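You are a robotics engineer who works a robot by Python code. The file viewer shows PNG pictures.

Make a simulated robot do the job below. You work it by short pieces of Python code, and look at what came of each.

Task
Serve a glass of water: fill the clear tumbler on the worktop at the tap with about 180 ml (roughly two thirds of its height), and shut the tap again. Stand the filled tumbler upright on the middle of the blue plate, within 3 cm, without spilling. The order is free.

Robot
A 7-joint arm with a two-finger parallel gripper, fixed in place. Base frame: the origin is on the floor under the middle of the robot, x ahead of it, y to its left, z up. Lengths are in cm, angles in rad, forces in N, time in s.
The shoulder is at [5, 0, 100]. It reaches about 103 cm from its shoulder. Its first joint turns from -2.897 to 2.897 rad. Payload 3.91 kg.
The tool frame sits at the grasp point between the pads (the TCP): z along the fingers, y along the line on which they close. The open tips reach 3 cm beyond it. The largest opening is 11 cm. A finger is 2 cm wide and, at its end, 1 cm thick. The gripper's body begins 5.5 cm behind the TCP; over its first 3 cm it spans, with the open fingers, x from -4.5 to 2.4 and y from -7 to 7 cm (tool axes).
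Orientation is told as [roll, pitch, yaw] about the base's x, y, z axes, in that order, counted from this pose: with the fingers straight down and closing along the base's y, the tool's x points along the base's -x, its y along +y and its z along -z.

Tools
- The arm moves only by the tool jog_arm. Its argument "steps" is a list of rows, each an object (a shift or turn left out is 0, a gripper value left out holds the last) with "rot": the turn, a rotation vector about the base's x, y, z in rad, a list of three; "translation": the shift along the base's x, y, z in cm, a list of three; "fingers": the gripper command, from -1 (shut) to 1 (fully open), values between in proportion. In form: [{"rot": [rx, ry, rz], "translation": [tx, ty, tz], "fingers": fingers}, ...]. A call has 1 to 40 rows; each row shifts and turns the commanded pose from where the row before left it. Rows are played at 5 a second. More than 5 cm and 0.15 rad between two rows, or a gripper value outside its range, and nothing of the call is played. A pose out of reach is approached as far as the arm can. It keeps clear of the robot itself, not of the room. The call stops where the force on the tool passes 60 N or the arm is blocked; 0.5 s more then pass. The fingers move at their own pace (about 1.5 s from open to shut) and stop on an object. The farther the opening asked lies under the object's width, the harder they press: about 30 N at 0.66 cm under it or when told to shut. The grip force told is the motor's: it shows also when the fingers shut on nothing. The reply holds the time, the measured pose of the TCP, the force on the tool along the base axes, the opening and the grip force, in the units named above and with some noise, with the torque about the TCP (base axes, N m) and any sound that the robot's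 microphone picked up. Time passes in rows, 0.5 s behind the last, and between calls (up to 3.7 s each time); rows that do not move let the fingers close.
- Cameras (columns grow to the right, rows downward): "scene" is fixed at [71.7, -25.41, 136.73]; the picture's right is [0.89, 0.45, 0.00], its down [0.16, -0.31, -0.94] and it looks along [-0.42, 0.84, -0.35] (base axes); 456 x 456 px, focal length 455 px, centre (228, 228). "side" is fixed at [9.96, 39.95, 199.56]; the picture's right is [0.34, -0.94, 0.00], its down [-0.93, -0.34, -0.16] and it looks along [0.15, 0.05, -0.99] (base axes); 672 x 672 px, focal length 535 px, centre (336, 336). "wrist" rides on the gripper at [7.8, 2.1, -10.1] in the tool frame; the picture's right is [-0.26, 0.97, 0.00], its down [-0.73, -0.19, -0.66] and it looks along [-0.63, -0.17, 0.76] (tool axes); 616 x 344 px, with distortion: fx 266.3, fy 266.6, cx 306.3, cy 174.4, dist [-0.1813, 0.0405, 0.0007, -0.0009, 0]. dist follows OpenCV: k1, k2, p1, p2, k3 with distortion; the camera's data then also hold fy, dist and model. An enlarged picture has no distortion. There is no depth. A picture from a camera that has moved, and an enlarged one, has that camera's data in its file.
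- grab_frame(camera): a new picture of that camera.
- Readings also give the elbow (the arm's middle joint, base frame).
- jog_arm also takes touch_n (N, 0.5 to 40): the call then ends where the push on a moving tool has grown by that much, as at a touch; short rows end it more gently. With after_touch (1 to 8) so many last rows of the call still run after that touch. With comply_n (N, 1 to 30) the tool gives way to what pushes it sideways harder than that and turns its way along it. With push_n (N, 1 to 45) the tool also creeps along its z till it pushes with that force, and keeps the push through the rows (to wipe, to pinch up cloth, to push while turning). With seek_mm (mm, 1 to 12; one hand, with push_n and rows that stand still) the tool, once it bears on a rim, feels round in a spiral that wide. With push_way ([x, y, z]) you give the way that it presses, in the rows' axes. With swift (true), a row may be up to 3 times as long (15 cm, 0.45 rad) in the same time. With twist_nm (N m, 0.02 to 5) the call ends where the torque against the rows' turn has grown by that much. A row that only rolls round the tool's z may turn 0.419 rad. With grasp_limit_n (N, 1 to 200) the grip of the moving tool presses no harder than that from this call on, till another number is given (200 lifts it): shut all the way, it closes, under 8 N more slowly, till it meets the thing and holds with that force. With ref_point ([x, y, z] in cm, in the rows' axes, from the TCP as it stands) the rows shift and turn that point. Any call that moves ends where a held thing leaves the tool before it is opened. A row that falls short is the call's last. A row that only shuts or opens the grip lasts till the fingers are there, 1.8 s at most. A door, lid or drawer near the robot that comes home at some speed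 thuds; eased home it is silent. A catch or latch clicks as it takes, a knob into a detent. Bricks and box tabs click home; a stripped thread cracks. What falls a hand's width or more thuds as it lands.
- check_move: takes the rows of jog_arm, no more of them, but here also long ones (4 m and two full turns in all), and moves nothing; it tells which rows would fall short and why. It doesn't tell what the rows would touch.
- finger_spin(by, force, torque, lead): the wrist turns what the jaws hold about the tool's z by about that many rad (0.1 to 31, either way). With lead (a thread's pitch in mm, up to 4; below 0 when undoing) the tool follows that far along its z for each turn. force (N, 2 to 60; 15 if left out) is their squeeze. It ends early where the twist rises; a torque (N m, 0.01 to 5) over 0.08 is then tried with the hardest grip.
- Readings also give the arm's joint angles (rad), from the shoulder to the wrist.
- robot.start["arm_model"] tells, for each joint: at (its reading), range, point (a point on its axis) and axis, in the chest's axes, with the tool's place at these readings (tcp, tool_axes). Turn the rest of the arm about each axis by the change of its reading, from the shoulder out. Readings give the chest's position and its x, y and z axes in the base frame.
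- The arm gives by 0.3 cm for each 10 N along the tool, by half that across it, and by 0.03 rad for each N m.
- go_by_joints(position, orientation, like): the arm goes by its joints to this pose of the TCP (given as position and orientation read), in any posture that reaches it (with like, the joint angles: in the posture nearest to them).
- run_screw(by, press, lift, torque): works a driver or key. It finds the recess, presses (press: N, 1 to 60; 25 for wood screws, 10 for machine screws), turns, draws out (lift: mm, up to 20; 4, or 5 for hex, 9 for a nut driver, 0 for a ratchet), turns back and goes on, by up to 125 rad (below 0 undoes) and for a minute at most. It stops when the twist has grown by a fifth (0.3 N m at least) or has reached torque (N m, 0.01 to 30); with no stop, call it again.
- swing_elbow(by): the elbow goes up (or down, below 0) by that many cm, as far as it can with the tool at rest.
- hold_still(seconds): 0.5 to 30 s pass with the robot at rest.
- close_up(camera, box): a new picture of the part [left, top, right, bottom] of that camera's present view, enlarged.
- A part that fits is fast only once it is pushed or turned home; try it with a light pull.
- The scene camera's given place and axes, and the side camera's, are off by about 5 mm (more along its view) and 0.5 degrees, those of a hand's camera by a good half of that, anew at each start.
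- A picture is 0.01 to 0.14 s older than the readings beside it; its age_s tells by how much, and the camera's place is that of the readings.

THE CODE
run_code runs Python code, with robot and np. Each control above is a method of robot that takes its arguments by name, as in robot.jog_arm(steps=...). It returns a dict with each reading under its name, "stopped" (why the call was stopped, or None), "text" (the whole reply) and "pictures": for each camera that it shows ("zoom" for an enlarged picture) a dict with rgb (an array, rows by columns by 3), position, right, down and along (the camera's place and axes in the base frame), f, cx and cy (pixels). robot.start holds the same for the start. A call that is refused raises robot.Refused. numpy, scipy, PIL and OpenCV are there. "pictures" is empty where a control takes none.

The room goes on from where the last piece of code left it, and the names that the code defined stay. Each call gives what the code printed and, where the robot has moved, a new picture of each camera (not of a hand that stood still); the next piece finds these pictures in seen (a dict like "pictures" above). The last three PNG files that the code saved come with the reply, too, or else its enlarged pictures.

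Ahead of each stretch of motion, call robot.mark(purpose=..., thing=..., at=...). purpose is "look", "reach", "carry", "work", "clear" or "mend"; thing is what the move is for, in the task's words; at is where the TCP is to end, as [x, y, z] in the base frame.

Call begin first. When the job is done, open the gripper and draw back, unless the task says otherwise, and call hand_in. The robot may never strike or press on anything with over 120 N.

Request:
begin()

```text
The code runs in /workdir/runs/start0.
time: 0.0
position: [1.17, 42.3, 127.45]
orientation: [0.0, -0.002, 0.0]
ft_force: [-0.7, -0.4, -0.4]
moment: [-0.03, 0.02, -0.01]
grip_width: 10.98
finger_force: 0.1
joint angles: [-1.653, -0.03, 0.009, 1.55, 0.0, 1.621, 1.66]
elbow: [4.58, 2.75, 142.11]
chest position: [-0.13, 0.04, 99.97]
chest axes: [[1.0, 0.0002, 0.0], [-0.0002, 1.0, -0.0001], [0.0, 0.0001, 1.0]]
at 0 s; pictures: scene, wrist, side
```

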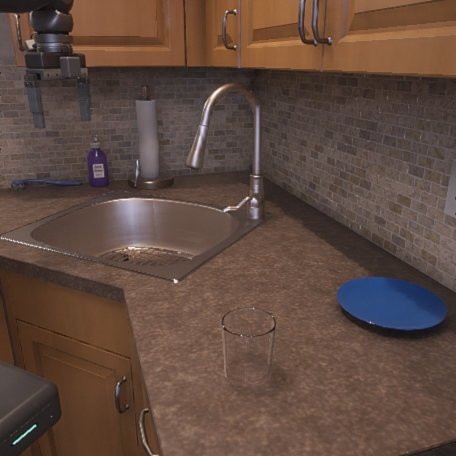

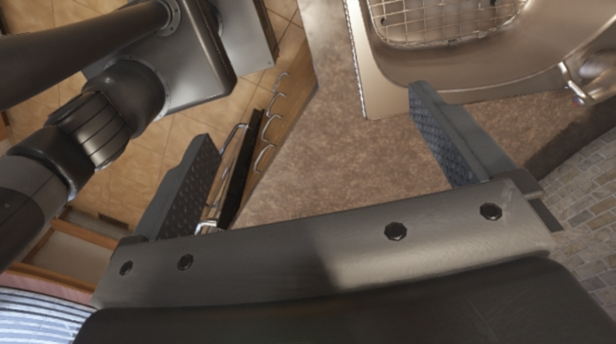

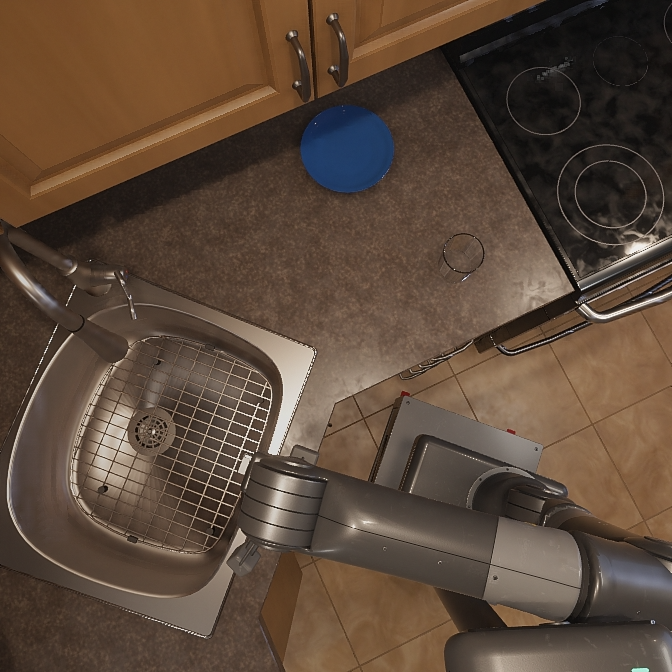

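```python
import numpy as np
from PIL import Image
print(robot.start.keys())
print(robot.start['arm_model'])
for k,v in robot.start['pictures'].items():
    print(k,{a:b for a,b in v.items() if a!='rgb'})
def cu(cam,box,name):
    r=robot.close_up(camera=cam,box=box)
    p=r['pictures']['zoom']
    Image.fromarray(np.asarray(p['rgb']).astype(np.uint8)).save(name+'.png')
    print(name,p['rgb'].shape,{a:b for a,b in p.items() if a!='rgb'})
    return p
z1=cu('scene',[170,70,290,230],'z1')
z2=cu('side',[0,210,170,380],'z2')
z3=cu('scene',[205,170,281,246],'z3')
```

```text
dict_keys(['stopped', 'text', 'time', 'position', 'orientation', 'ft_force', 'moment', 'grip_width', 'finger_force', 'joint angles', 'elbow', 'chest position', 'chest axes', 'pictures', 'arm_model'])
{'at': [-1.653, -0.0295, 0.00803, 1.54968, 0.00017, 1.62106, 1.66068], 'range': [[-2.86234, 2.86234], [-1.46608, 2.05949], [-2.56563, 2.56563], [0.03491, 2.56563], [-2.86234, 2.86234], [-2.00713, 2.00713], [-3.00197, 3.00197]], 'point': [[5.0, -0.01, -17.98], [5.0, -0.01, 0.02], [5.03, -0.38, 12.62], [4.74, 2.7, 42.12], [3.61, 15.23, 46.73], [1.16, 42.28, 48.1], [1.16, 42.29, 41.1]], 'axis': [[0.0, 0.0001, -1.0], [-0.9966, -0.0822, 0.0], [0.0024, -0.0295, 0.9996], [-0.9959, -0.0902, -0.0003], [-0.0901, 0.9946, 0.0507], [-0.9959, -0.0902, -0.0001], [0.0001, 0.0005, -1.0]], 'slides': [False, False, False, False, False, False, False], 'tcp': [1.16, 42.29, 27.6], 'tool_axes': [[-1.0, -0.0005, -0.0001], [-0.0005, 1.0, 0.0005], [0.0001, 0.0005, -1.0]]}
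scene {'position': array([ 71.7 , -25.41, 136.73]), 'right': array([0.8932, 0.4496, 0.    ]), 'down': array([ 0.1573, -0.3125, -0.9368]), 'along': array([-0.4212,  0.8368, -0.3499]), 'f': 455.2, 'cx': 228.0, 'cy': 228.0, 'age_s': 0.037}
wrist {'position': array([ -6.54,  44.27, 137.61]), 'right': array([ 2.557e-01,  9.668e-01, -2.000e-04]), 'down': array([ 0.7303, -0.1931,  0.6553]), 'along': array([ 0.6335, -0.1677, -0.7553]), 'f': 266.3, 'cx': 306.3, 'cy': 174.4, 'fy': 266.6, 'dist': array([-0.1813,  0.0405,  0.0007, -0.0009,  0.    ]), 'model': 'radial', 'age_s': 0.044}
side {'position': array([  9.96,  39.95, 199.56]), 'right': array([ 0.34  , -0.9404,  0.    ]), 'down': array([-0.9284, -0.3356, -0.1598]), 'along': array([ 0.1503,  0.0543, -0.9872]), 'f': 534.8, 'cx': 336.0, 'cy': 336.0, 'age_s': 0.037}
z1 (456, 456, 3) {'position': array([ 71.7 , -25.41, 136.73]), 'right': array([0.8932, 0.4496, 0.    ]), 'down': array([ 0.1573, -0.3125, -0.9368]), 'along': array([-0.4212,  0.8368, -0.3499]), 'f': 1297.3, 'cx': 222.3, 'cy': 450.3, 'age_s': 0.037}
z2 (672, 672, 3) {'position': array([  9.96,  39.95, 199.56]), 'right': array([ 0.34  , -0.9404,  0.    ]), 'down': array([-0.9284, -0.3356, -0.1598]), 'along': array([ 0.1503,  0.0543, -0.9872]), 'f': 2113.9, 'cx': 1328.2, 'cy': 498.1, 'age_s': 0.037}
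z3 (456, 456, 3) {'position': array([ 71.7 , -25.41, 136.73]), 'right': array([0.8932, 0.4496, 0.    ]), 'down': array([ 0.1573, -0.3125, -0.9368]), 'along': array([-0.4212,  0.8368, -0.3499]), 'f': 2731.2, 'cx': 138.0, 'cy': 348.0, 'age_s': 0.037}
at 0 s; pictures: z1.png, z2.png, z3.png
```

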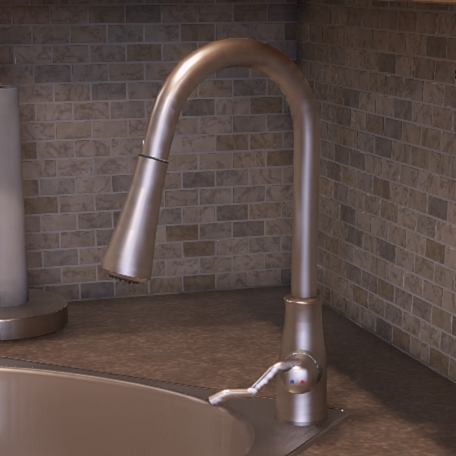

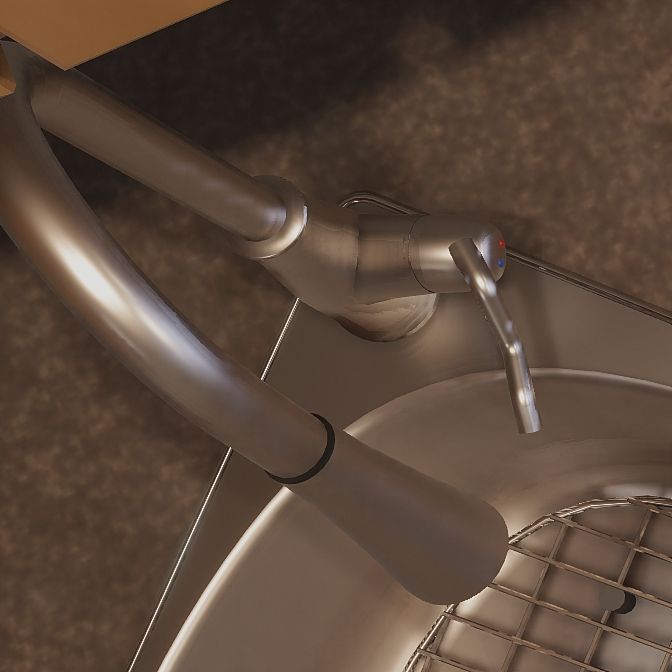

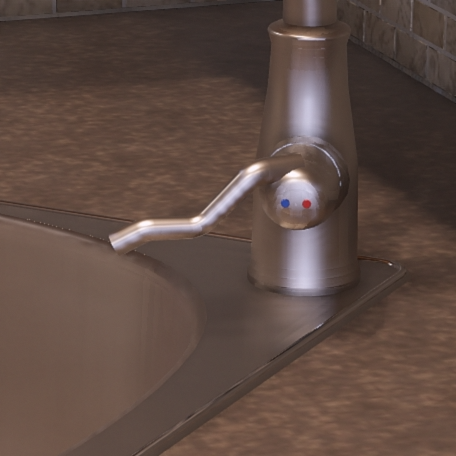

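```python
z4=cu('scene',[200,295,300,395],'z4')
z5=cu('side',[407,200,519,312],'z5')
z6=cu('side',[290,90,410,210],'z6')
```

```text
z4 (456, 456, 3) {'position': array([ 71.7 , -25.41, 136.73]), 'right': array([0.8932, 0.4496, 0.    ]), 'down': array([ 0.1573, -0.3125, -0.9368]), 'along': array([-0.4212,  0.8368, -0.3499]), 'f': 2075.7, 'cx': 127.7, 'cy': -305.5, 'age_s': 0.037}
z5 (672, 672, 3) {'position': array([  9.96,  39.95, 199.56]), 'right': array([ 0.34  , -0.9404,  0.    ]), 'down': array([-0.9284, -0.3356, -0.1598]), 'along': array([ 0.1503,  0.0543, -0.9872]), 'f': 3208.7, 'cx': -426.0, 'cy': 816.0, 'age_s': 0.037}
z6 (672, 672, 3) {'position': array([  9.96,  39.95, 199.56]), 'right': array([ 0.34  , -0.9404,  0.    ]), 'down': array([-0.9284, -0.3356, -0.1598]), 'along': array([ 0.1503,  0.0543, -0.9872]), 'f': 2994.7, 'cx': 257.6, 'cy': 1377.6, 'age_s': 0.037}
at 0 s; pictures: z4.png, z5.png, z6.png
```

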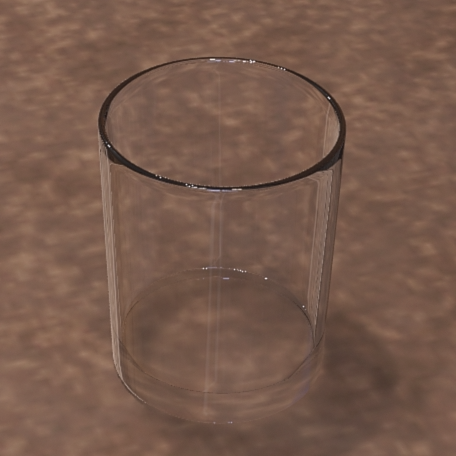

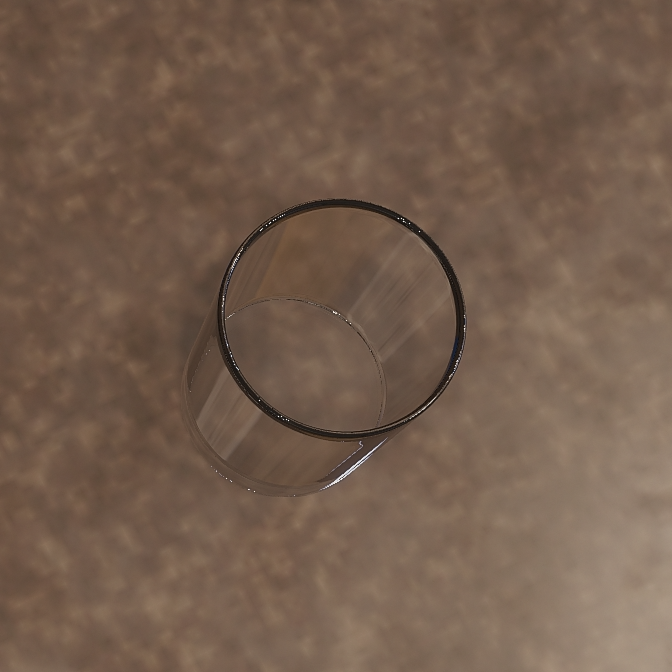

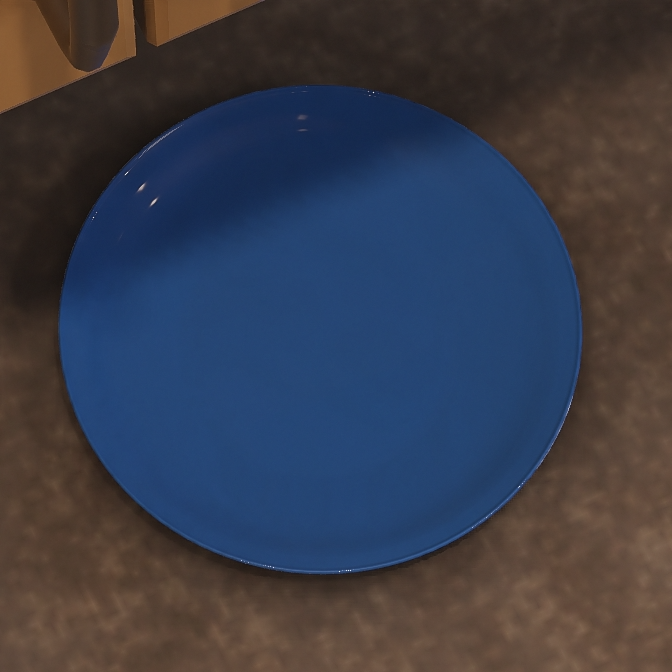

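```python
z7=cu('side',[0,290,340,630],'z7')
z8=cu('scene',[0,130,270,330],'z8')
z9=cu('side',[60,235,172,347],'z9')
```

```text
z7 (672, 672, 3) {'position': array([  9.96,  39.95, 199.56]), 'right': array([ 0.34  , -0.9404,  0.    ]), 'down': array([-0.9284, -0.3356, -0.1598]), 'along': array([ 0.1503,  0.0543, -0.9872]), 'f': 1057.0, 'cx': 664.1, 'cy': 90.9, 'age_s': 0.037}
z8 (456, 456, 3) {'position': array([ 71.7 , -25.41, 136.73]), 'right': array([0.8932, 0.4496, 0.    ]), 'down': array([ 0.1573, -0.3125, -0.9368]), 'along': array([-0.4212,  0.8368, -0.3499]), 'f': 768.8, 'cx': 385.1, 'cy': 224.6, 'age_s': 0.037}
z9 (672, 672, 3) {'position': array([  9.96,  39.95, 199.56]), 'right': array([ 0.34  , -0.9404,  0.    ]), 'down': array([-0.9284, -0.3356, -0.1598]), 'along': array([ 0.1503,  0.0543, -0.9872]), 'f': 3208.7, 'cx': 1656.0, 'cy': 606.0, 'age_s': 0.037}
at 0 s; pictures: z7.png, z8.png, z9.png
```

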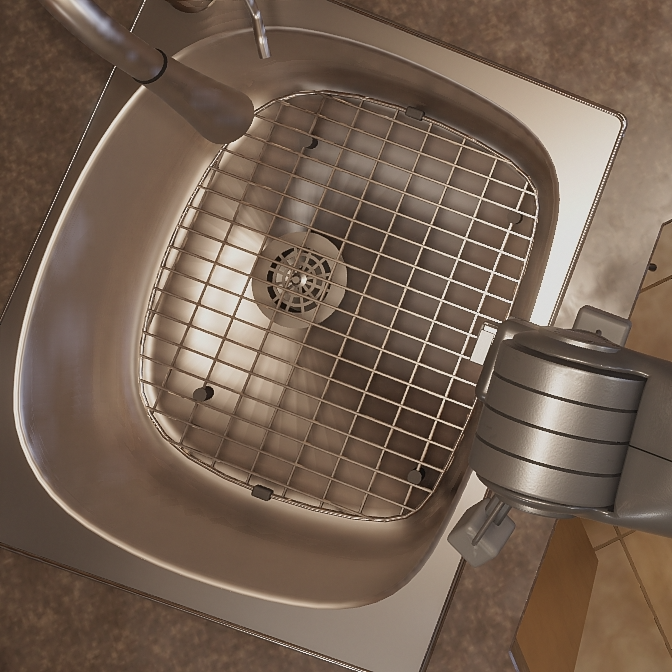

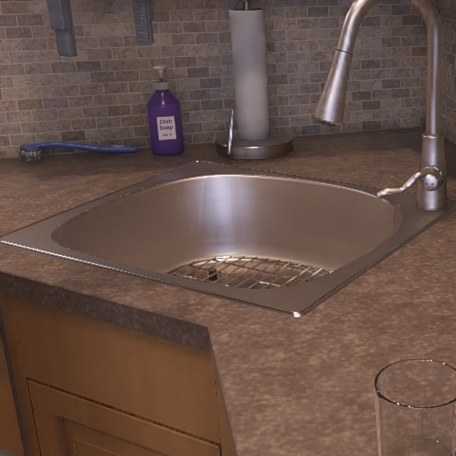

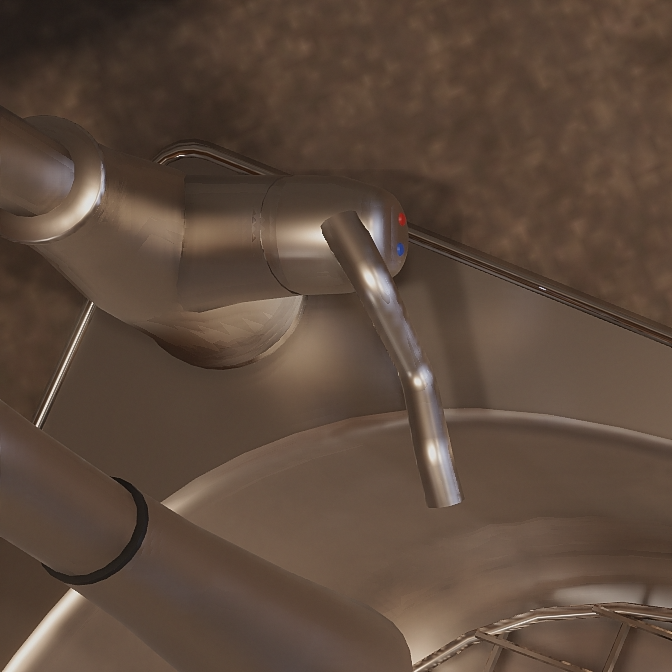

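```python
np.set_printoptions(precision=2,suppress=True,linewidth=150)
S=robot.start['pictures']
def ray(p,u,v):
    if 'dist' in p and p.get('dist') is not None:
        import cv2
        K=np.array([[p['f'],0,p['cx']],[0,p['fy'],p['cy']],[0,0,1]])
        xy=cv2.undistortPointsIter(np.array([[[u,v]]],float),K,np.array(p['dist']),None,None,(3,100,1e-9))[0,0]
        x,y=xy
    else:
        x=(u-p['cx'])/p['f']; y=(v-p['cy'])/p.get('fy',p['f'])
    d=np.array(p['along'])+x*np.array(p['right'])+y*np.array(p['down'])
    return np.array(p['position'],float),d/np.linalg.norm(d)
def tri(*obs):
    A=np.zeros((3,3));b=np.zeros(3);rs=[]
    for p,u,v in obs:
        o,d=ray(p,u,v);M=np.eye(3)-np.outer(d,d);A+=M;b+=M@o;rs.append((o,M))
    X=np.linalg.solve(A,b)
    return X,[round(float(np.linalg.norm(M@(X-o))),2) for o,M in rs]
def atz(p,u,v,z):
    o,d=ray(p,u,v);return o+d*(z-o[2])/d[2]
def proj(p,X):
    X=np.atleast_2d(np.array(X,float))-np.array(p['position'])
    zc=X@np.array(p['along']);x=X@np.array(p['right'])/zc;y=X@np.array(p['down'])/zc
    if 'dist' in p and p.get('dist') is not None:
        k1,k2,p1,p2,k3=p['dist'];r2=x*x+y*y;f=1+k1*r2+k2*r2*r2+k3*r2**3
        x,y=x*f+2*p1*x*y+p2*(r2+2*x*x),y*f+p1*(r2+2*y*y)+2*p2*x*y
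    return np.stack([p['cx']+p['f']*x,p['cy']+p.get('fy',p['f'])*y],1)
print('red',tri((z3,306.5,204),(z9,402,218)))
print('blue',tri((z3,285,203.5),(z9,400,249)))
print('lever tip',tri((z3,114,244),(z9,445,503)))
print('lever bend1',tri((z3,143,229),(z9,434,452)))
print('lever bend2',tri((z3,198,228),(z9,417,378)))
print('lever bend3',tri((z3,255,173),(z9,372,280)))
print('lever root',tri((z3,298,163),(z9,338,220)))
print('spout end',tri((z1,126,274),(z2,462,555)))
print('spout ring',tri((z1,153,157),(z2,300,447)))
print('sink corner front-right',tri((z8,297,315),(z7,624,118)))
print('sink corner back-right',tri((z3,402,268),(z9,180,145)))
print('counter corner',tri((S['scene'],124,289),(S['side'],335,402)))
print('glass rim c',tri((z4,222,123),(z5,342,318)))
print('glass bottom c',tri((z4,219,355),(z5,283,397)))
print('plate c',tri((S['scene'],392,303),(z6,321,330)))
print('body top',tri((z3,309,28),(z9,42,180)))
```

```text
red (array([23.46, 88.41, 97.97]), [0.13, 0.13])
blue (array([22.49, 88.07, 97.95]), [0.12, 0.12])
lever tip (array([15.35, 84.18, 96.  ]), [0.08, 0.08])
lever bend1 (array([16.67, 84.8 , 96.79]), [0.17, 0.17])
lever bend2 (array([18.79, 86.37, 96.69]), [0.15, 0.15])
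lever bend3 (array([21.05, 87.83, 99.33]), [0.14, 0.14])
lever root (array([22.49, 89.56, 99.55]), [0.13, 0.13])
spout end (array([  8.71,  79.22, 109.18]), [0.04, 0.04])
spout ring (array([ 10.48,  81.96, 119.98]), [0.09, 0.09])
sink corner front-right (array([22.11, 48.64, 91.38]), [0.31, 0.31])
sink corner back-right (array([24.08, 99.85, 91.41]), [0.18, 0.18])
counter corner (array([13.61, 41.41, 90.92]), [0.18, 0.18])
glass rim c (array([ 48.54,  27.66, 100.44]), [0.14, 0.14])
glass bottom c (array([48.61, 27.61, 91.46]), [0.14, 0.14])
plate c (array([65.29, 57.36, 92.68]), [0.02, 0.02])
body top (array([ 20.  ,  96.26, 104.36]), [0.08, 0.08])
at 0 s; pictures: none, as the robot has not moved
```

```python
from scipy.optimize import least_squares
from PIL import ImageDraw
def circ(c,r,n=200):
    t=np.linspace(0,2*np.pi,n);return np.stack([c[0]+r*np.cos(t),c[1]+r*np.sin(t),np.full(n,c[2])],1)
def fitcirc(obs,x0):
    def res(x):
        o=[]
        for p,pts in obs:
            for u,v in pts:
                X=atz(p,u,v,x[2]);o.append(np.hypot(X[0]-x[0],X[1]-x[1])-x[3])
        return o
    r=least_squares(res,x0);return r.x,np.std(r.fun)
rim=fitcirc([(z4,[(98,127),(222,57),(346,130),(222,191),(130,78),(320,85),(140,174),(310,174)]),(z5,[(218,318),(335,198),(467,320),(345,438),(255,230),(430,402),(430,236),(257,405)])],[48.5,27.6,100.4,4])
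print(rim)
for z in (90.9,91.2):
  for p,pts in [(z4,[(219,423),(124,385),(140,402)]),(z5,[(215,470),(250,490),(290,496),(184,395)])]:
    print(z,[np.hypot(*(atz(p,u,v,z)[:2]-rim[0][:2])).round(2) for u,v in pts])
inner=fitcirc([(z4,[(222,268),(222,393),(124,335),(316,335),(266,278)]),(z5,[(280,298),(335,312),(385,400),(228,317)])],[48.5,27.6,92,3.3]);print(inner)
z10=cu('scene',[330,240,456,366],'z10')
z11=cu('scene',[95,215,195,315],'z11')
z12=cu('side',[60,320,230,490],'z12')
```

```text
(array([ 48.54,  27.67, 100.49,   3.99]), np.float64(0.11143125070664289))
90.9 [np.float64(2.87), np.float64(3.45), np.float64(3.32)]
90.9 [np.float64(3.22), np.float64(3.19), np.float64(3.23), np.float64(3.31)]
91.2 [np.float64(3.23), np.float64(3.57), np.float64(3.54)]
91.2 [np.float64(3.32), np.float64(3.28), np.float64(3.3), np.float64(3.36)]
(array([48.58, 27.62, 92.48,  3.3 ]), np.float64(0.09744776582838269))
z10 (456, 456, 3) {'position': array([ 71.7 , -25.41, 136.73]), 'right': array([0.89, 0.45, 0.  ]), 'down': array([ 0.16, -0.31, -0.94]), 'along': array([-0.42,  0.84, -0.35]), 'f': 1647.4, 'cx': -369.1, 'cy': -43.4, 'age_s': 0.037}
z11 (456, 456, 3) {'position': array([ 71.7 , -25.41, 136.73]), 'right': array([0.89, 0.45, 0.  ]), 'down': array([ 0.16, -0.31, -0.94]), 'along': array([-0.42,  0.84, -0.35]), 'f': 2075.7, 'cx': 606.5, 'cy': 59.3, 'age_s': 0.037}
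z12 (672, 672, 3) {'position': array([  9.96,  39.95, 199.56]), 'right': array([ 0.34, -0.94,  0.  ]), 'down': array([-0.93, -0.34, -0.16]), 'along': array([ 0.15,  0.05, -0.99]), 'f': 2113.9, 'cx': 1091.0, 'cy': 63.2, 'age_s': 0.037}
at 0 s; pictures: z10.png, z11.png, z12.png
```

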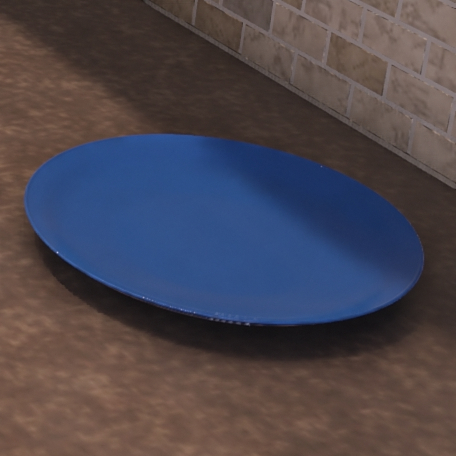

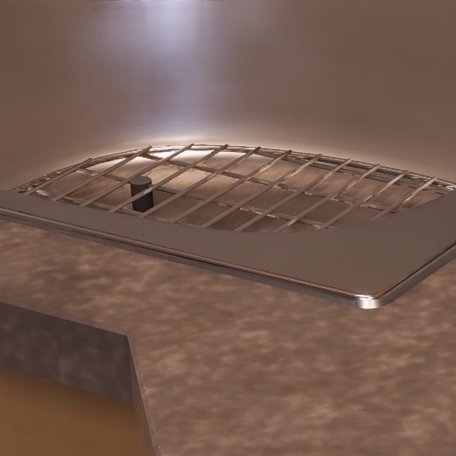

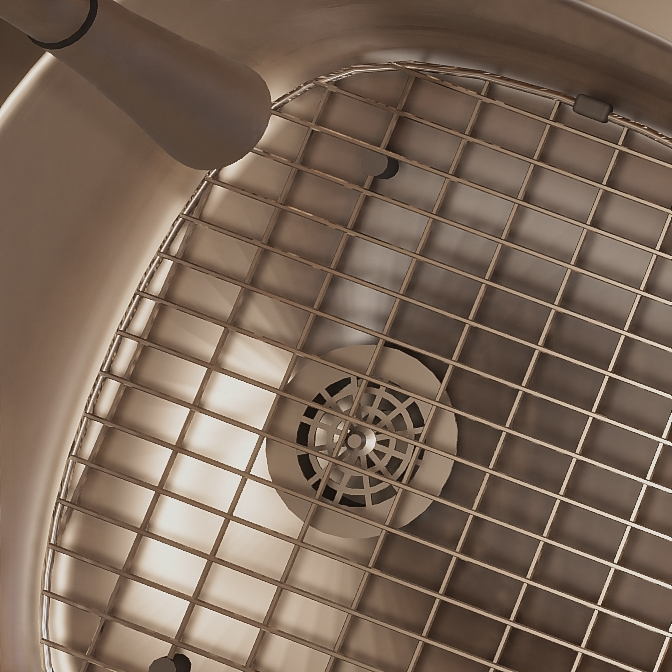

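```python
print('foot',tri((z11,141,181),(z7,200,394)))
print('foot',tri((z11,141,181),(z12,163,668)))
pl=fitcirc([(z10,[(24,200),(150,134),(424,258),(280,325),(57,254),(321,166),(150,301),(380,307),(60,153)]),(z6,[(59,330),(318,85),(582,330),(320,574),(150,143),(522,487),(245,563),(500,155),(130,497)])],[65,57,93,10]);print(pl)
zg=tri((z11,141,181),(z7,200,394))[0][2]
print('grid outline');
for uv in [(255,110),(320,90),(415,112),(490,150),(535,190),(530,290),(440,490),(400,518),(262,492),(170,450),(140,380),(160,260),(210,165)]:
    print(atz(z7,*uv,zg))
print('basin rim')
for uv in [(270,27),(200,42),(150,82),(90,160),(40,280),(15,400),(40,500),(150,565),(320,607),(400,580),(450,510),(545,300),(558,200),(520,125),(420,65),(340,37)]:
    print(atz(z7,*uv,91.3))
print('drain',atz(z7,298,280,zg-3))
z13=cu('scene',[200,0,350,150],'z13')
z14=cu('side',[260,0,380,120],'z14')
z15=cu('scene',[165,115,241,191],'z15')
```

```text
foot (array([-22.18,  84.76,  74.62]), [0.09, 0.09])
foot (array([-22.13,  84.75,  74.64]), [0.12, 0.12])
(array([65.02, 57.3 , 93.18,  9.98]), np.float64(0.13941056079060346))
grid outline
[10.2  91.97 74.62]
[15.07 85.61 74.62]
[16.47 73.91 74.62]
[15.28 63.83 74.62]
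[12.67 57.12 74.62]
[ 1.64 53.51 74.62]
[-22.52  55.09  74.62]
[-26.84  58.2   74.62]
[-29.55  73.9   74.62]
[-28.91  85.52  74.62]
[-23.03  91.92  74.62]
[-9.82 95.35 74.62]
[ 2.34 94.36 74.62]
basin rim
[18.78 87.04 91.3 ]
[14.82 93.29 91.3 ]
[ 9.16 96.45 91.3 ]
[-0.36 98.89 91.3 ]
[-13.12  98.52  91.3 ]
[-24.59  95.83  91.3 ]
[-32.33  89.45  91.3 ]
[-34.16  76.88  91.3 ]
[-32.08  59.93  91.3 ]
[-27.2   53.62  91.3 ]
[-19.58  51.46  91.3 ]
[ 2.34 49.92 91.3 ]
[12.15 52.25 91.3 ]
[18.03 58.68 91.3 ]
[20.37 70.74 91.3 ]
[20.29 79.73 91.3 ]
drain [-6.86 80.25 71.62]
z13 (456, 456, 3) {'position': array([ 71.7 , -25.41, 136.73]), 'right': array([0.89, 0.45, 0.  ]), 'down': array([ 0.16, -0.31, -0.94]), 'along': array([-0.42,  0.84, -0.35]), 'f': 1383.8, 'cx': 85.1, 'cy': 693.1, 'age_s': 0.037}
z14 (672, 672, 3) {'position': array([  9.96,  39.95, 199.56]), 'right': array([ 0.34, -0.94,  0.  ]), 'down': array([-0.93, -0.34, -0.16]), 'along': array([ 0.15,  0.05, -0.99]), 'f': 2994.7, 'cx': 425.6, 'cy': 1881.6, 'age_s': 0.037}
z15 (456, 456, 3) {'position': array([ 71.7 , -25.41, 136.73]), 'right': array([0.89, 0.45, 0.  ]), 'down': array([ 0.16, -0.31, -0.94]), 'along': array([-0.42,  0.84, -0.35]), 'f': 2731.2, 'cx': 378.0, 'cy': 678.0, 'age_s': 0.037}
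at 0 s; pictures: z13.png, z14.png, z15.png
```

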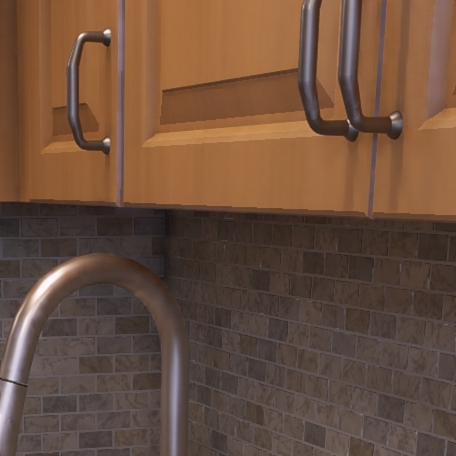

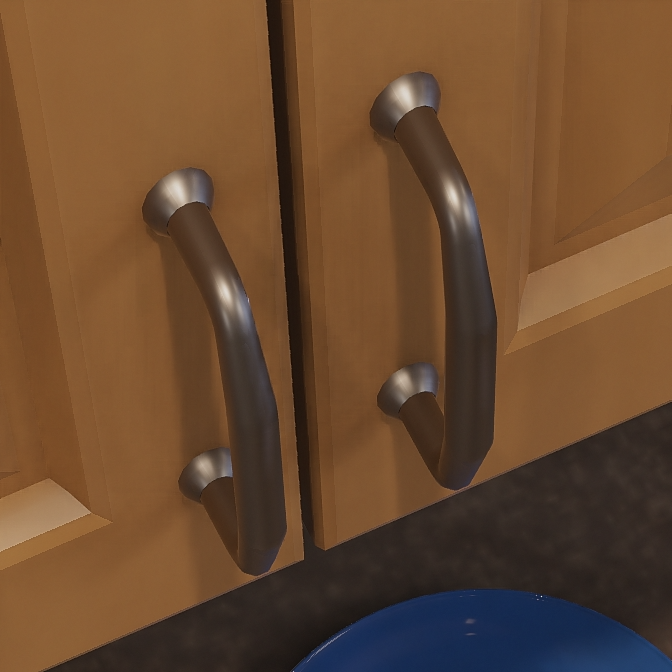

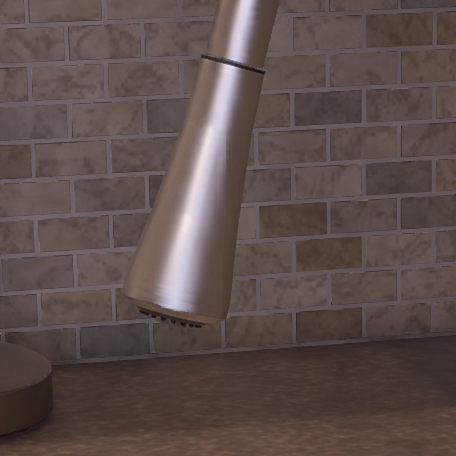

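```python
from scipy.spatial.transform import Rotation as Rot, Slerp
print('cab edge',tri((z13,370,217),(z14,312,553)))
print('cab handle',tri((z13,396,125),(z14,408,385)))
zc=tri((z13,370,217),(z14,312,553))[0][2]
print('cab line',atz(S['side'],15,226,zc),atz(S['side'],540,2,zc))
print('counter front',atz(S['side'],335,402,91),atz(S['side'],572,291,91))
print('spout top',tri((z1,232,52),(z2,15,170)))
R0=np.diag([-1.,1,-1])
def Rof(rpy): return Rot.from_euler('xyz',rpy).as_matrix()@R0
def rpyof(R): return Rot.from_matrix(R@R0.T).as_euler('xyz')
AM=robot.start['arm_model'];CH=np.array([0,0,100.])
def fk(q):
    T=np.eye(4);pts=[]
    for i in range(7):
        a=np.array(AM['axis'][i]);a/=np.linalg.norm(a);p=np.array(AM['point'][i])
        pts.append(T[:3,:3]@p+T[:3,3]+CH)
        R=Rot.from_rotvec(a*(q[i]-AM['at'][i])).as_matrix();M=np.eye(4);M[:3,:3]=R;M[:3,3]=p-R@p;T=T@M
    return T[:3,:3]@np.array(AM['tcp'])+T[:3,3]+CH,T[:3,:3]@np.array(AM['tool_axes']).T,np.array(pts)
def ik(P,R,q0):
    q0=np.array(q0)
    def f(q):
        p,r,_=fk(q);return np.r_[p-P,30*Rot.from_matrix(r@R.T).as_rotvec(),0.05*(q-q0),0.3*q[2]]
    rg=np.array(AM['range']);s=least_squares(f,np.clip(q0,rg[:,0]+1e-3,rg[:,1]-1e-3),bounds=(rg[:,0],rg[:,1]));return s.x,np.linalg.norm(s.fun[:6])
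TILT=np.radians(42)
q=robot.start['joint angles']
for name,P,R in [('glass',[48.55,27.65,98],Rof([0,-TILT,np.radians(35)])),('sink',[7.9,78,81.7],Rof([0,-TILT,np.radians(88)])),('plate',[65,57.3,99],Rof([0,-TILT,np.radians(44)]))]:
    q,e=ik(np.array(P),R,q);print(name,q,round(e,3),fk(q)[2][[3,5]].ravel())
def Rlever(head,b,sgn=1):
    n=np.array([np.cos(head),np.sin(head),0]);z=n*np.cos(b)+np.array([0,0,-1])*np.sin(b)
    x=sgn*np.array([n[1],-n[0],0]);return np.stack([x,np.cross(z,x),z],1)
qs,_=ik(np.array([7.9,78,81.7]),Rof([0,-TILT,np.radians(88)]),q)
for sg in (1,-1):
  for b in (30,45):
    R=Rlever(np.radians(122),np.radians(b),sg);P=np.array([17,85.1,96.8])-1.2*R[:,2]
    q2,e=ik(P,R,qs);print('lever',sg,b,q2,round(e,3),fk(q2)[2][[3,5]].ravel(),'cam',P+R@[7.8,2.1,-10.1])
z16=cu('scene',[0,20,120,140],'z16')
z17=cu('side',[210,430,370,590],'z17')
```

```text
cab edge (array([ 48.72,  56.82, 134.62]), [0.15, 0.15])
cab handle (array([ 50.34,  54.97, 139.44]), [0.16, 0.16])
cab line [ 19.29  86.75 134.62] [ 72.88  33.01 134.62]
counter front [13.74 41.53 91.  ] [52.15  2.89 91.  ]
spout top (array([ 15.44,  89.84, 129.35]), [0.7, 0.7])
glass [-0.57  0.12 -0.02  2.32 -0.95 -0.05  0.91] 0.001 [ 12.68   4.79 141.23  37.31  19.78 113.23]
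sink [-1.53  0.87 -0.    1.54 -0.93 -0.    0.92] 0.0 [  6.29  34.64 124.05   7.42  64.29  96.93]
plate [-0.73  0.75  0.05  1.27 -0.07  0.39  0.04] 0.001 [ 28.32  21.21 128.05  55.13  47.77 114.23]
lever 1 30 [-1.28  0.9  -0.03  1.16 -1.81 -0.76 -0.18] 0.0 [ 15.28  33.88 122.94  26.96  69.16 107.64] cam [ 29.36  80.04 100.63]
lever 1 45 [-1.32  0.93 -0.05  1.   -2.28 -0.82  0.27] 0.001 [ 13.97  34.79 122.12  25.14  72.09 112.14] cam [ 28.64  81.2  103.31]
lever -1 30 [-1.24  0.9   0.03  1.16  1.28  0.74 -0.17] 0.0 [ 16.2   33.59 122.95  26.95  69.16 107.66] cam [ 15.01  73.56 104.27]
lever -1 45 [-1.29  0.92  0.02  1.    0.78  0.8   0.3 ] 0.0 [ 14.94  34.51 122.13  25.13  72.09 112.15] cam [ 13.83  75.45 106.28]
z16 (456, 456, 3) {'position': array([ 71.7 , -25.41, 136.73]), 'right': array([0.89, 0.45, 0.  ]), 'down': array([ 0.16, -0.31, -0.94]), 'along': array([-0.42,  0.84, -0.35]), 'f': 1729.7, 'cx': 866.4, 'cy': 790.4, 'age_s': 0.037}
z17 (672, 672, 3) {'position': array([  9.96,  39.95, 199.56]), 'right': array([ 0.34, -0.94,  0.  ]), 'down': array([-0.93, -0.34, -0.16]), 'along': array([ 0.15,  0.05, -0.99]), 'f': 2246.1, 'cx': 529.2, 'cy': -394.8, 'age_s': 0.037}
at 0 s; pictures: z16.png, z17.png
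```

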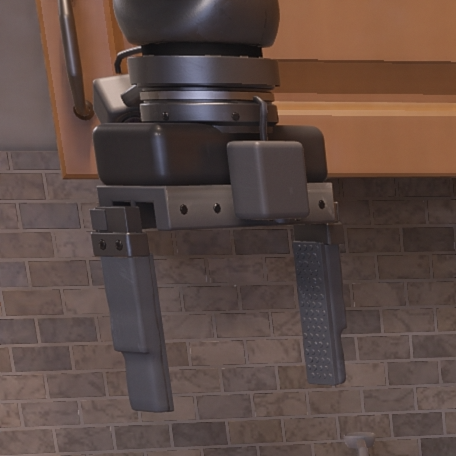

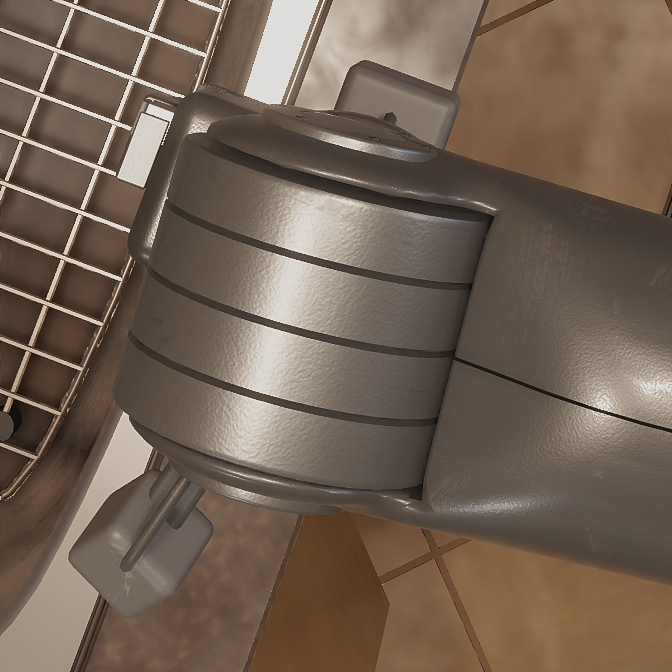

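```python
def overlay(p,polys,name,scale=1):
    im=Image.fromarray(np.asarray(p['rgb']).astype(np.uint8))
    if scale!=1: im=im.resize((int(im.width*scale),int(im.height*scale)),Image.LANCZOS)
    d=ImageDraw.Draw(im)
    for P,c in polys:
        uv=proj(p,P)*scale
        if len(uv)==1: d.ellipse([uv[0,0]-2,uv[0,1]-2,uv[0,0]+2,uv[0,1]+2],outline=c)
        else: d.line([tuple(x) for x in uv],fill=c,width=1)
    im.save(name+'.png')
def tips(P,R,w):
    o=[]
    for s in (1,-1):
        o.append((np.array([P+R@[x,s*y,3] for x,y in [(1,w/2),(1,w/2+1),(-1,w/2+1),(-1,w/2),(1,w/2)]]),'lime'))
    return o
cur=dict(P=np.array(robot.start['position'],float),R=Rof(robot.start['orientation']),q=np.array(robot.start['joint angles']))
overlay(z16,tips(cur['P'],cur['R'],11),'o1',2)
def upd(r,show=True):
    cur['P']=np.array(r['position'],float);cur['R']=Rof(r['orientation']);cur['q']=np.array(r['joint angles']);cur['r']=r
    if show: print(r['text'])
    return r
from scipy.interpolate import CubicSpline
def bez(C,s):
    C=[np.array(c,float) for c in C]
    while len(C)>1: C=[a*(1-s)+b*s for a,b in zip(C[:-1],C[1:])]
    return C[0]
def ease(t): return 0.5-0.5*np.cos(np.pi*np.clip(t,0,1))
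def path(C,Ra,Rb,n,rot=(0,1)):
    ss=np.linspace(0,1,400);B=np.array([bez(C,s) for s in ss]);L=np.r_[0,np.cumsum(np.linalg.norm(np.diff(B,axis=0),axis=1))]
    rv=Rot.from_matrix(Rb@Ra.T).as_rotvec();out=[]
    for i in range(n+1):
        t=i/n;s=np.interp(ease(t)*L[-1],L,ss)
        out.append((bez(C,s),Rot.from_rotvec(rv*ease((t-rot[0])/(rot[1]-rot[0]))).as_matrix()@Ra))
    return out
def rows(poses,fingers=None):
    o=[]
    for i,((p0,r0),(p1,r1)) in enumerate(zip(poses[:-1],poses[1:])):
        d={'translation':[float(x) for x in p1-p0],'rot':[float(x) for x in Rot.from_matrix(r1@r0.T).as_rotvec()]}
        if fingers is not None:
            f=fingers[i] if hasattr(fingers,'__len__') else fingers
            if f is not None: d['fingers']=float(f)
        o.append(d)
    return o
def stat(rw): print(len(rw),'rows; max step',max(np.linalg.norm(r.get('translation',[0])) for r in rw).round(2),'max rot',max(np.linalg.norm(r.get('rot',[0])) for r in rw).round(3))
TILT=np.radians(25)
q=cur['q']
for name,P,R in [('glass',[48.55,27.65,98],Rof([0,-TILT,np.radians(32)])),('sink',[7.9,78,81.7],Rof([0,-TILT,np.radians(88)])),('plate',[65,57.3,99],Rof([0,-TILT,np.radians(44)])),('plateup',[65,57.3,105],Rof([0,-TILT,np.radians(44)]))]:
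    q,e=ik(np.array(P),R,q);print(name,q,round(e,3),fk(q)[2][[3,5]].ravel())
Rg=Rof([0,-TILT,np.radians(32)]);G=np.array([48.55,27.65,97.6])
pre=G-11*Rg[:,2];print(pre)
ps=path([cur['P'],[22,36,128],pre-12*Rg[:,2],pre],cur['R'],Rg,20,rot=(0,0.9));rw=rows(ps,1);stat(rw)
print(robot.check_move(steps=rw)['text'])
```

```text
glass [-0.57  0.17 -0.01  2.15 -0.01  0.39  0.01] 0.001 [ 14.12   5.86 140.79  41.2   23.06 116.58]
sink [-1.52  0.92  0.01  1.33 -0.02  0.45  0.01] 0.0 [  6.59  35.76 122.34   7.59  69.34 100.28]
plate [-0.77  0.87 -0.01  0.96  0.01  0.87 -0.01] 0.0 [ 30.    23.98 124.09  58.76  51.28 117.58]
plateup [-0.76  0.85 -0.    0.85  0.    1.01 -0.01] 0.0 [ 29.69  23.56 124.81  58.76  51.28 123.58]
[ 44.61  25.19 107.57]
20 rows; max step 4.19 max rot 0.061
every row is in reach
at 0 s; pictures: scene, wrist, side, o1.png
```

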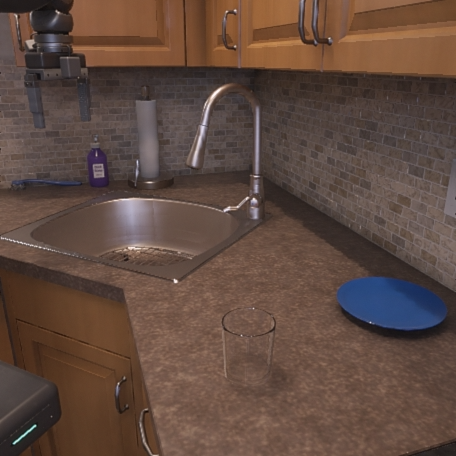

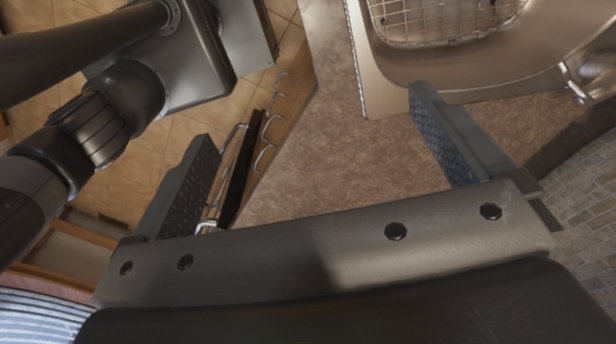

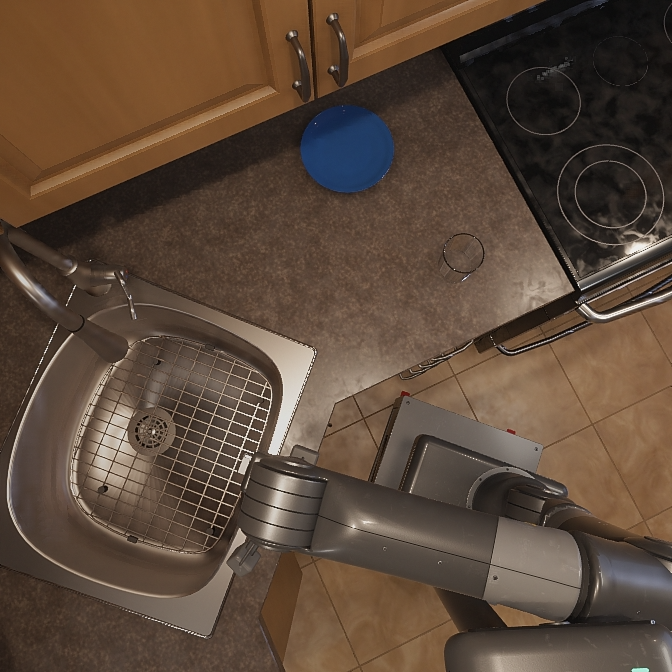

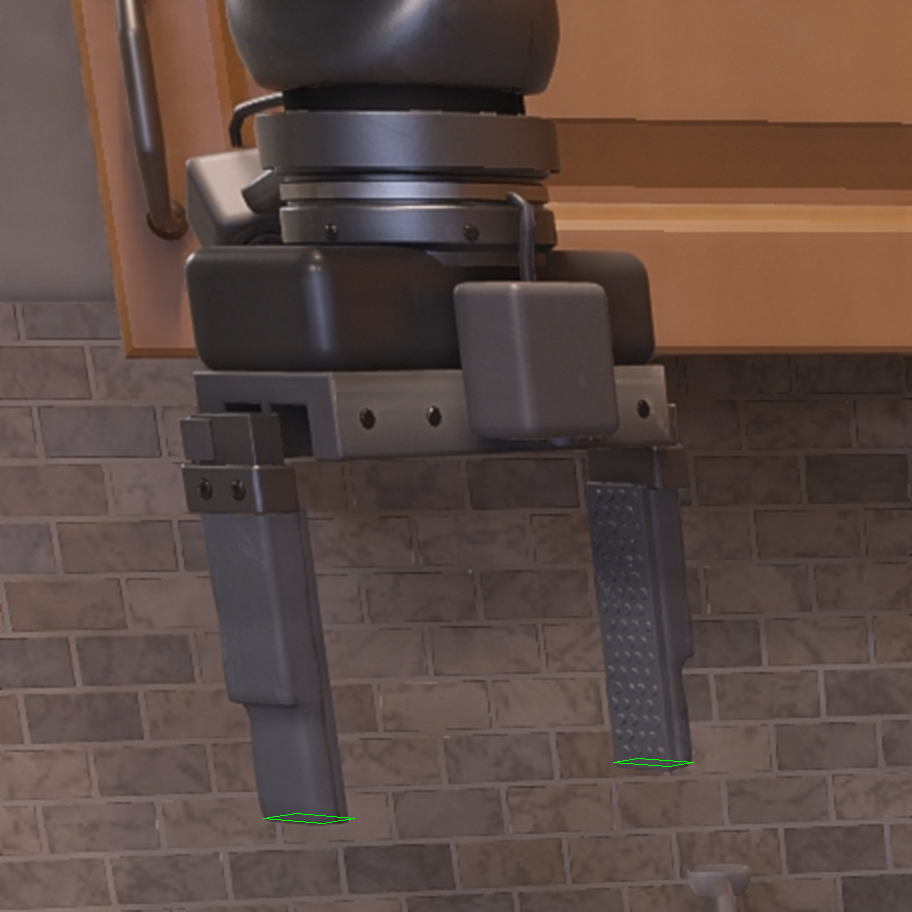

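```python
robot.mark(purpose='reach',thing='clear tumbler',at=[float(x) for x in G])
r=upd(robot.jog_arm(steps=rw))
w=robot.grab_frame(camera='wrist')['pictures']['wrist'];w1=w
overlay(w,[(circ(rim[0][:3],rim[0][3]),'lime'),(circ([48.55,27.65,91.1],3.35),'red')]+tips(cur['P'],cur['R'],11),'o1',2)
```

```text
time: 4.4
position: [44.57, 25.24, 107.62]
orientation: [0.001, -0.432, 0.556]
ft_force: [1.1, -0.3, -0.1]
moment: [-0.03, 0.0, 0.02]
grip_width: 10.98
finger_force: 0.2
joint angles: [-1.405, -0.087, -0.796, 2.135, -0.134, 0.641, 0.131]
elbow: [7.67, -1.28, 142.21]
joints allow a turn about the tool's z of: [2.967, -4.014]
chest position: [-0.13, 0.04, 99.97]
chest axes: [[1.0, 0.0002, -0.0001], [-0.0002, 1.0, 0.0], [0.0001, 0.0, 1.0]]
at 4 s; pictures: scene, wrist, side, o1.png
```

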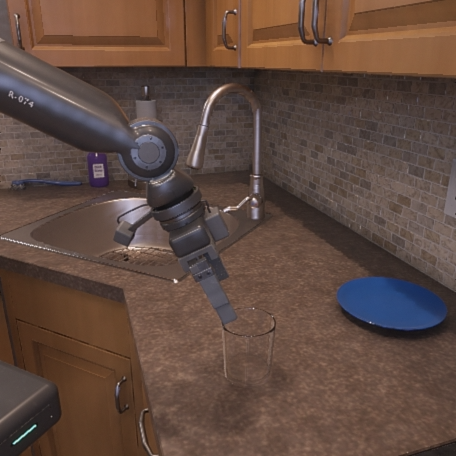

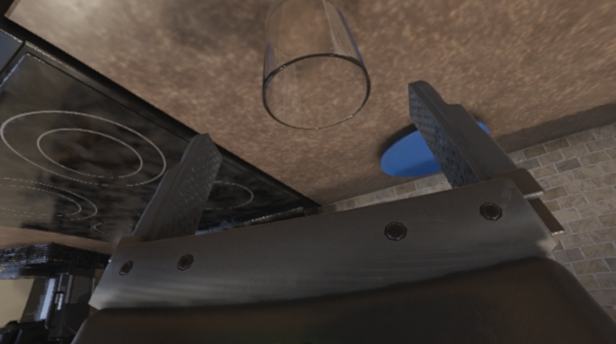

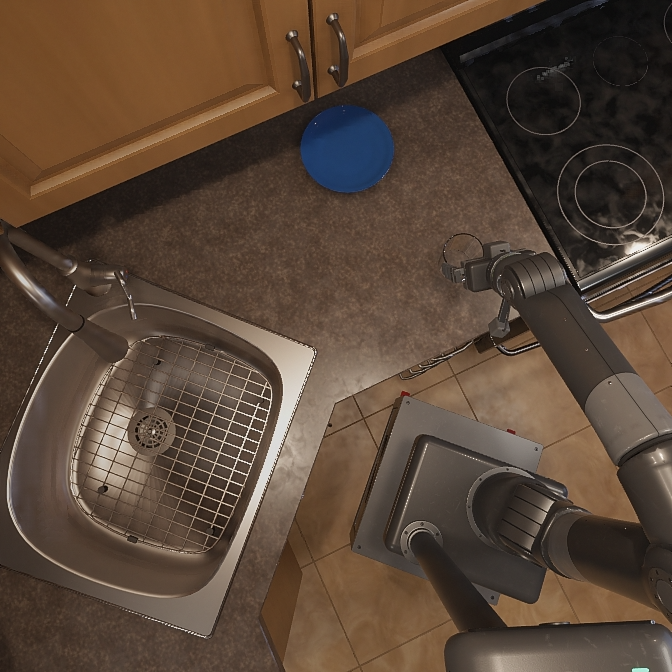

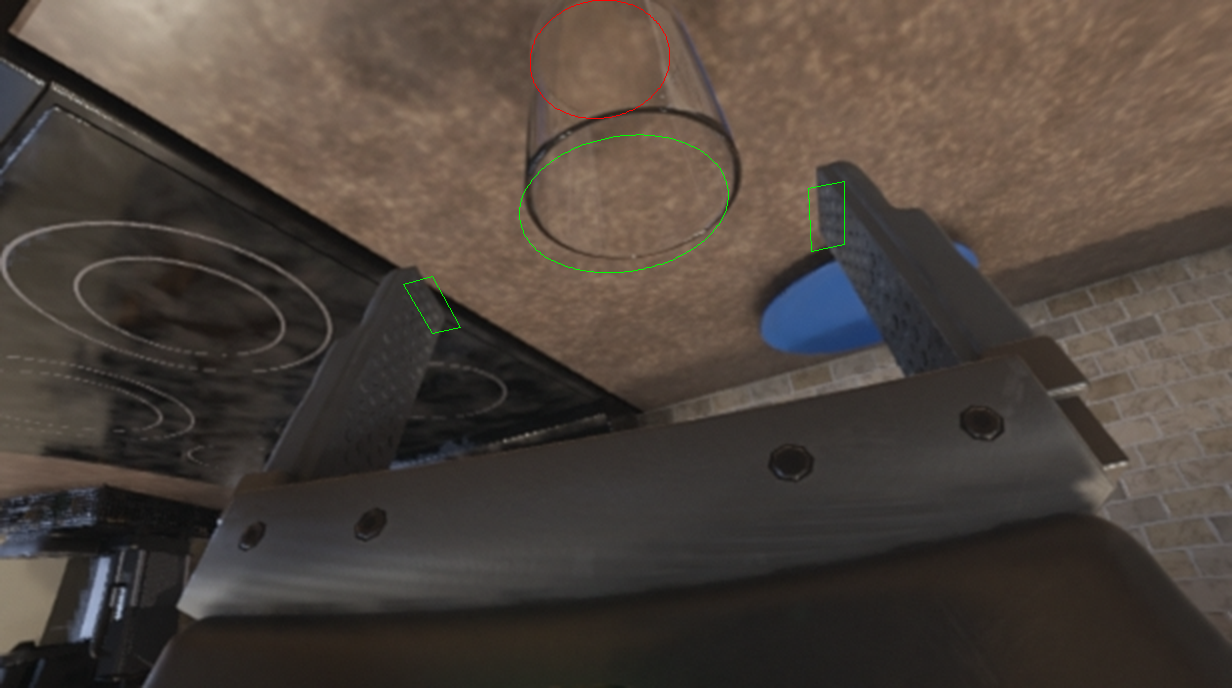

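```python
def cuq(cam,box): return robot.close_up(camera=cam,box=box)['pictures']['zoom']
za=cuq('scene',[195,285,305,395]);zb=cuq('side',[425,215,537,327]);zw=cuq('wrist',[170,0,460,162])
Ppre,Rpre=cur['P'].copy(),cur['R'].copy()
g=[(circ(rim[0][:3],rim[0][3]),'yellow'),(circ([48.55,27.65,91.1],3.35),'red')]+tips(cur['P'],cur['R'],11)
overlay(za,g,'o1',2);overlay(zb,g,'o2',1.5);overlay(zw,g,'o3',2)
```

```text
at 4 s; pictures: o1.png, o2.png, o3.png
```

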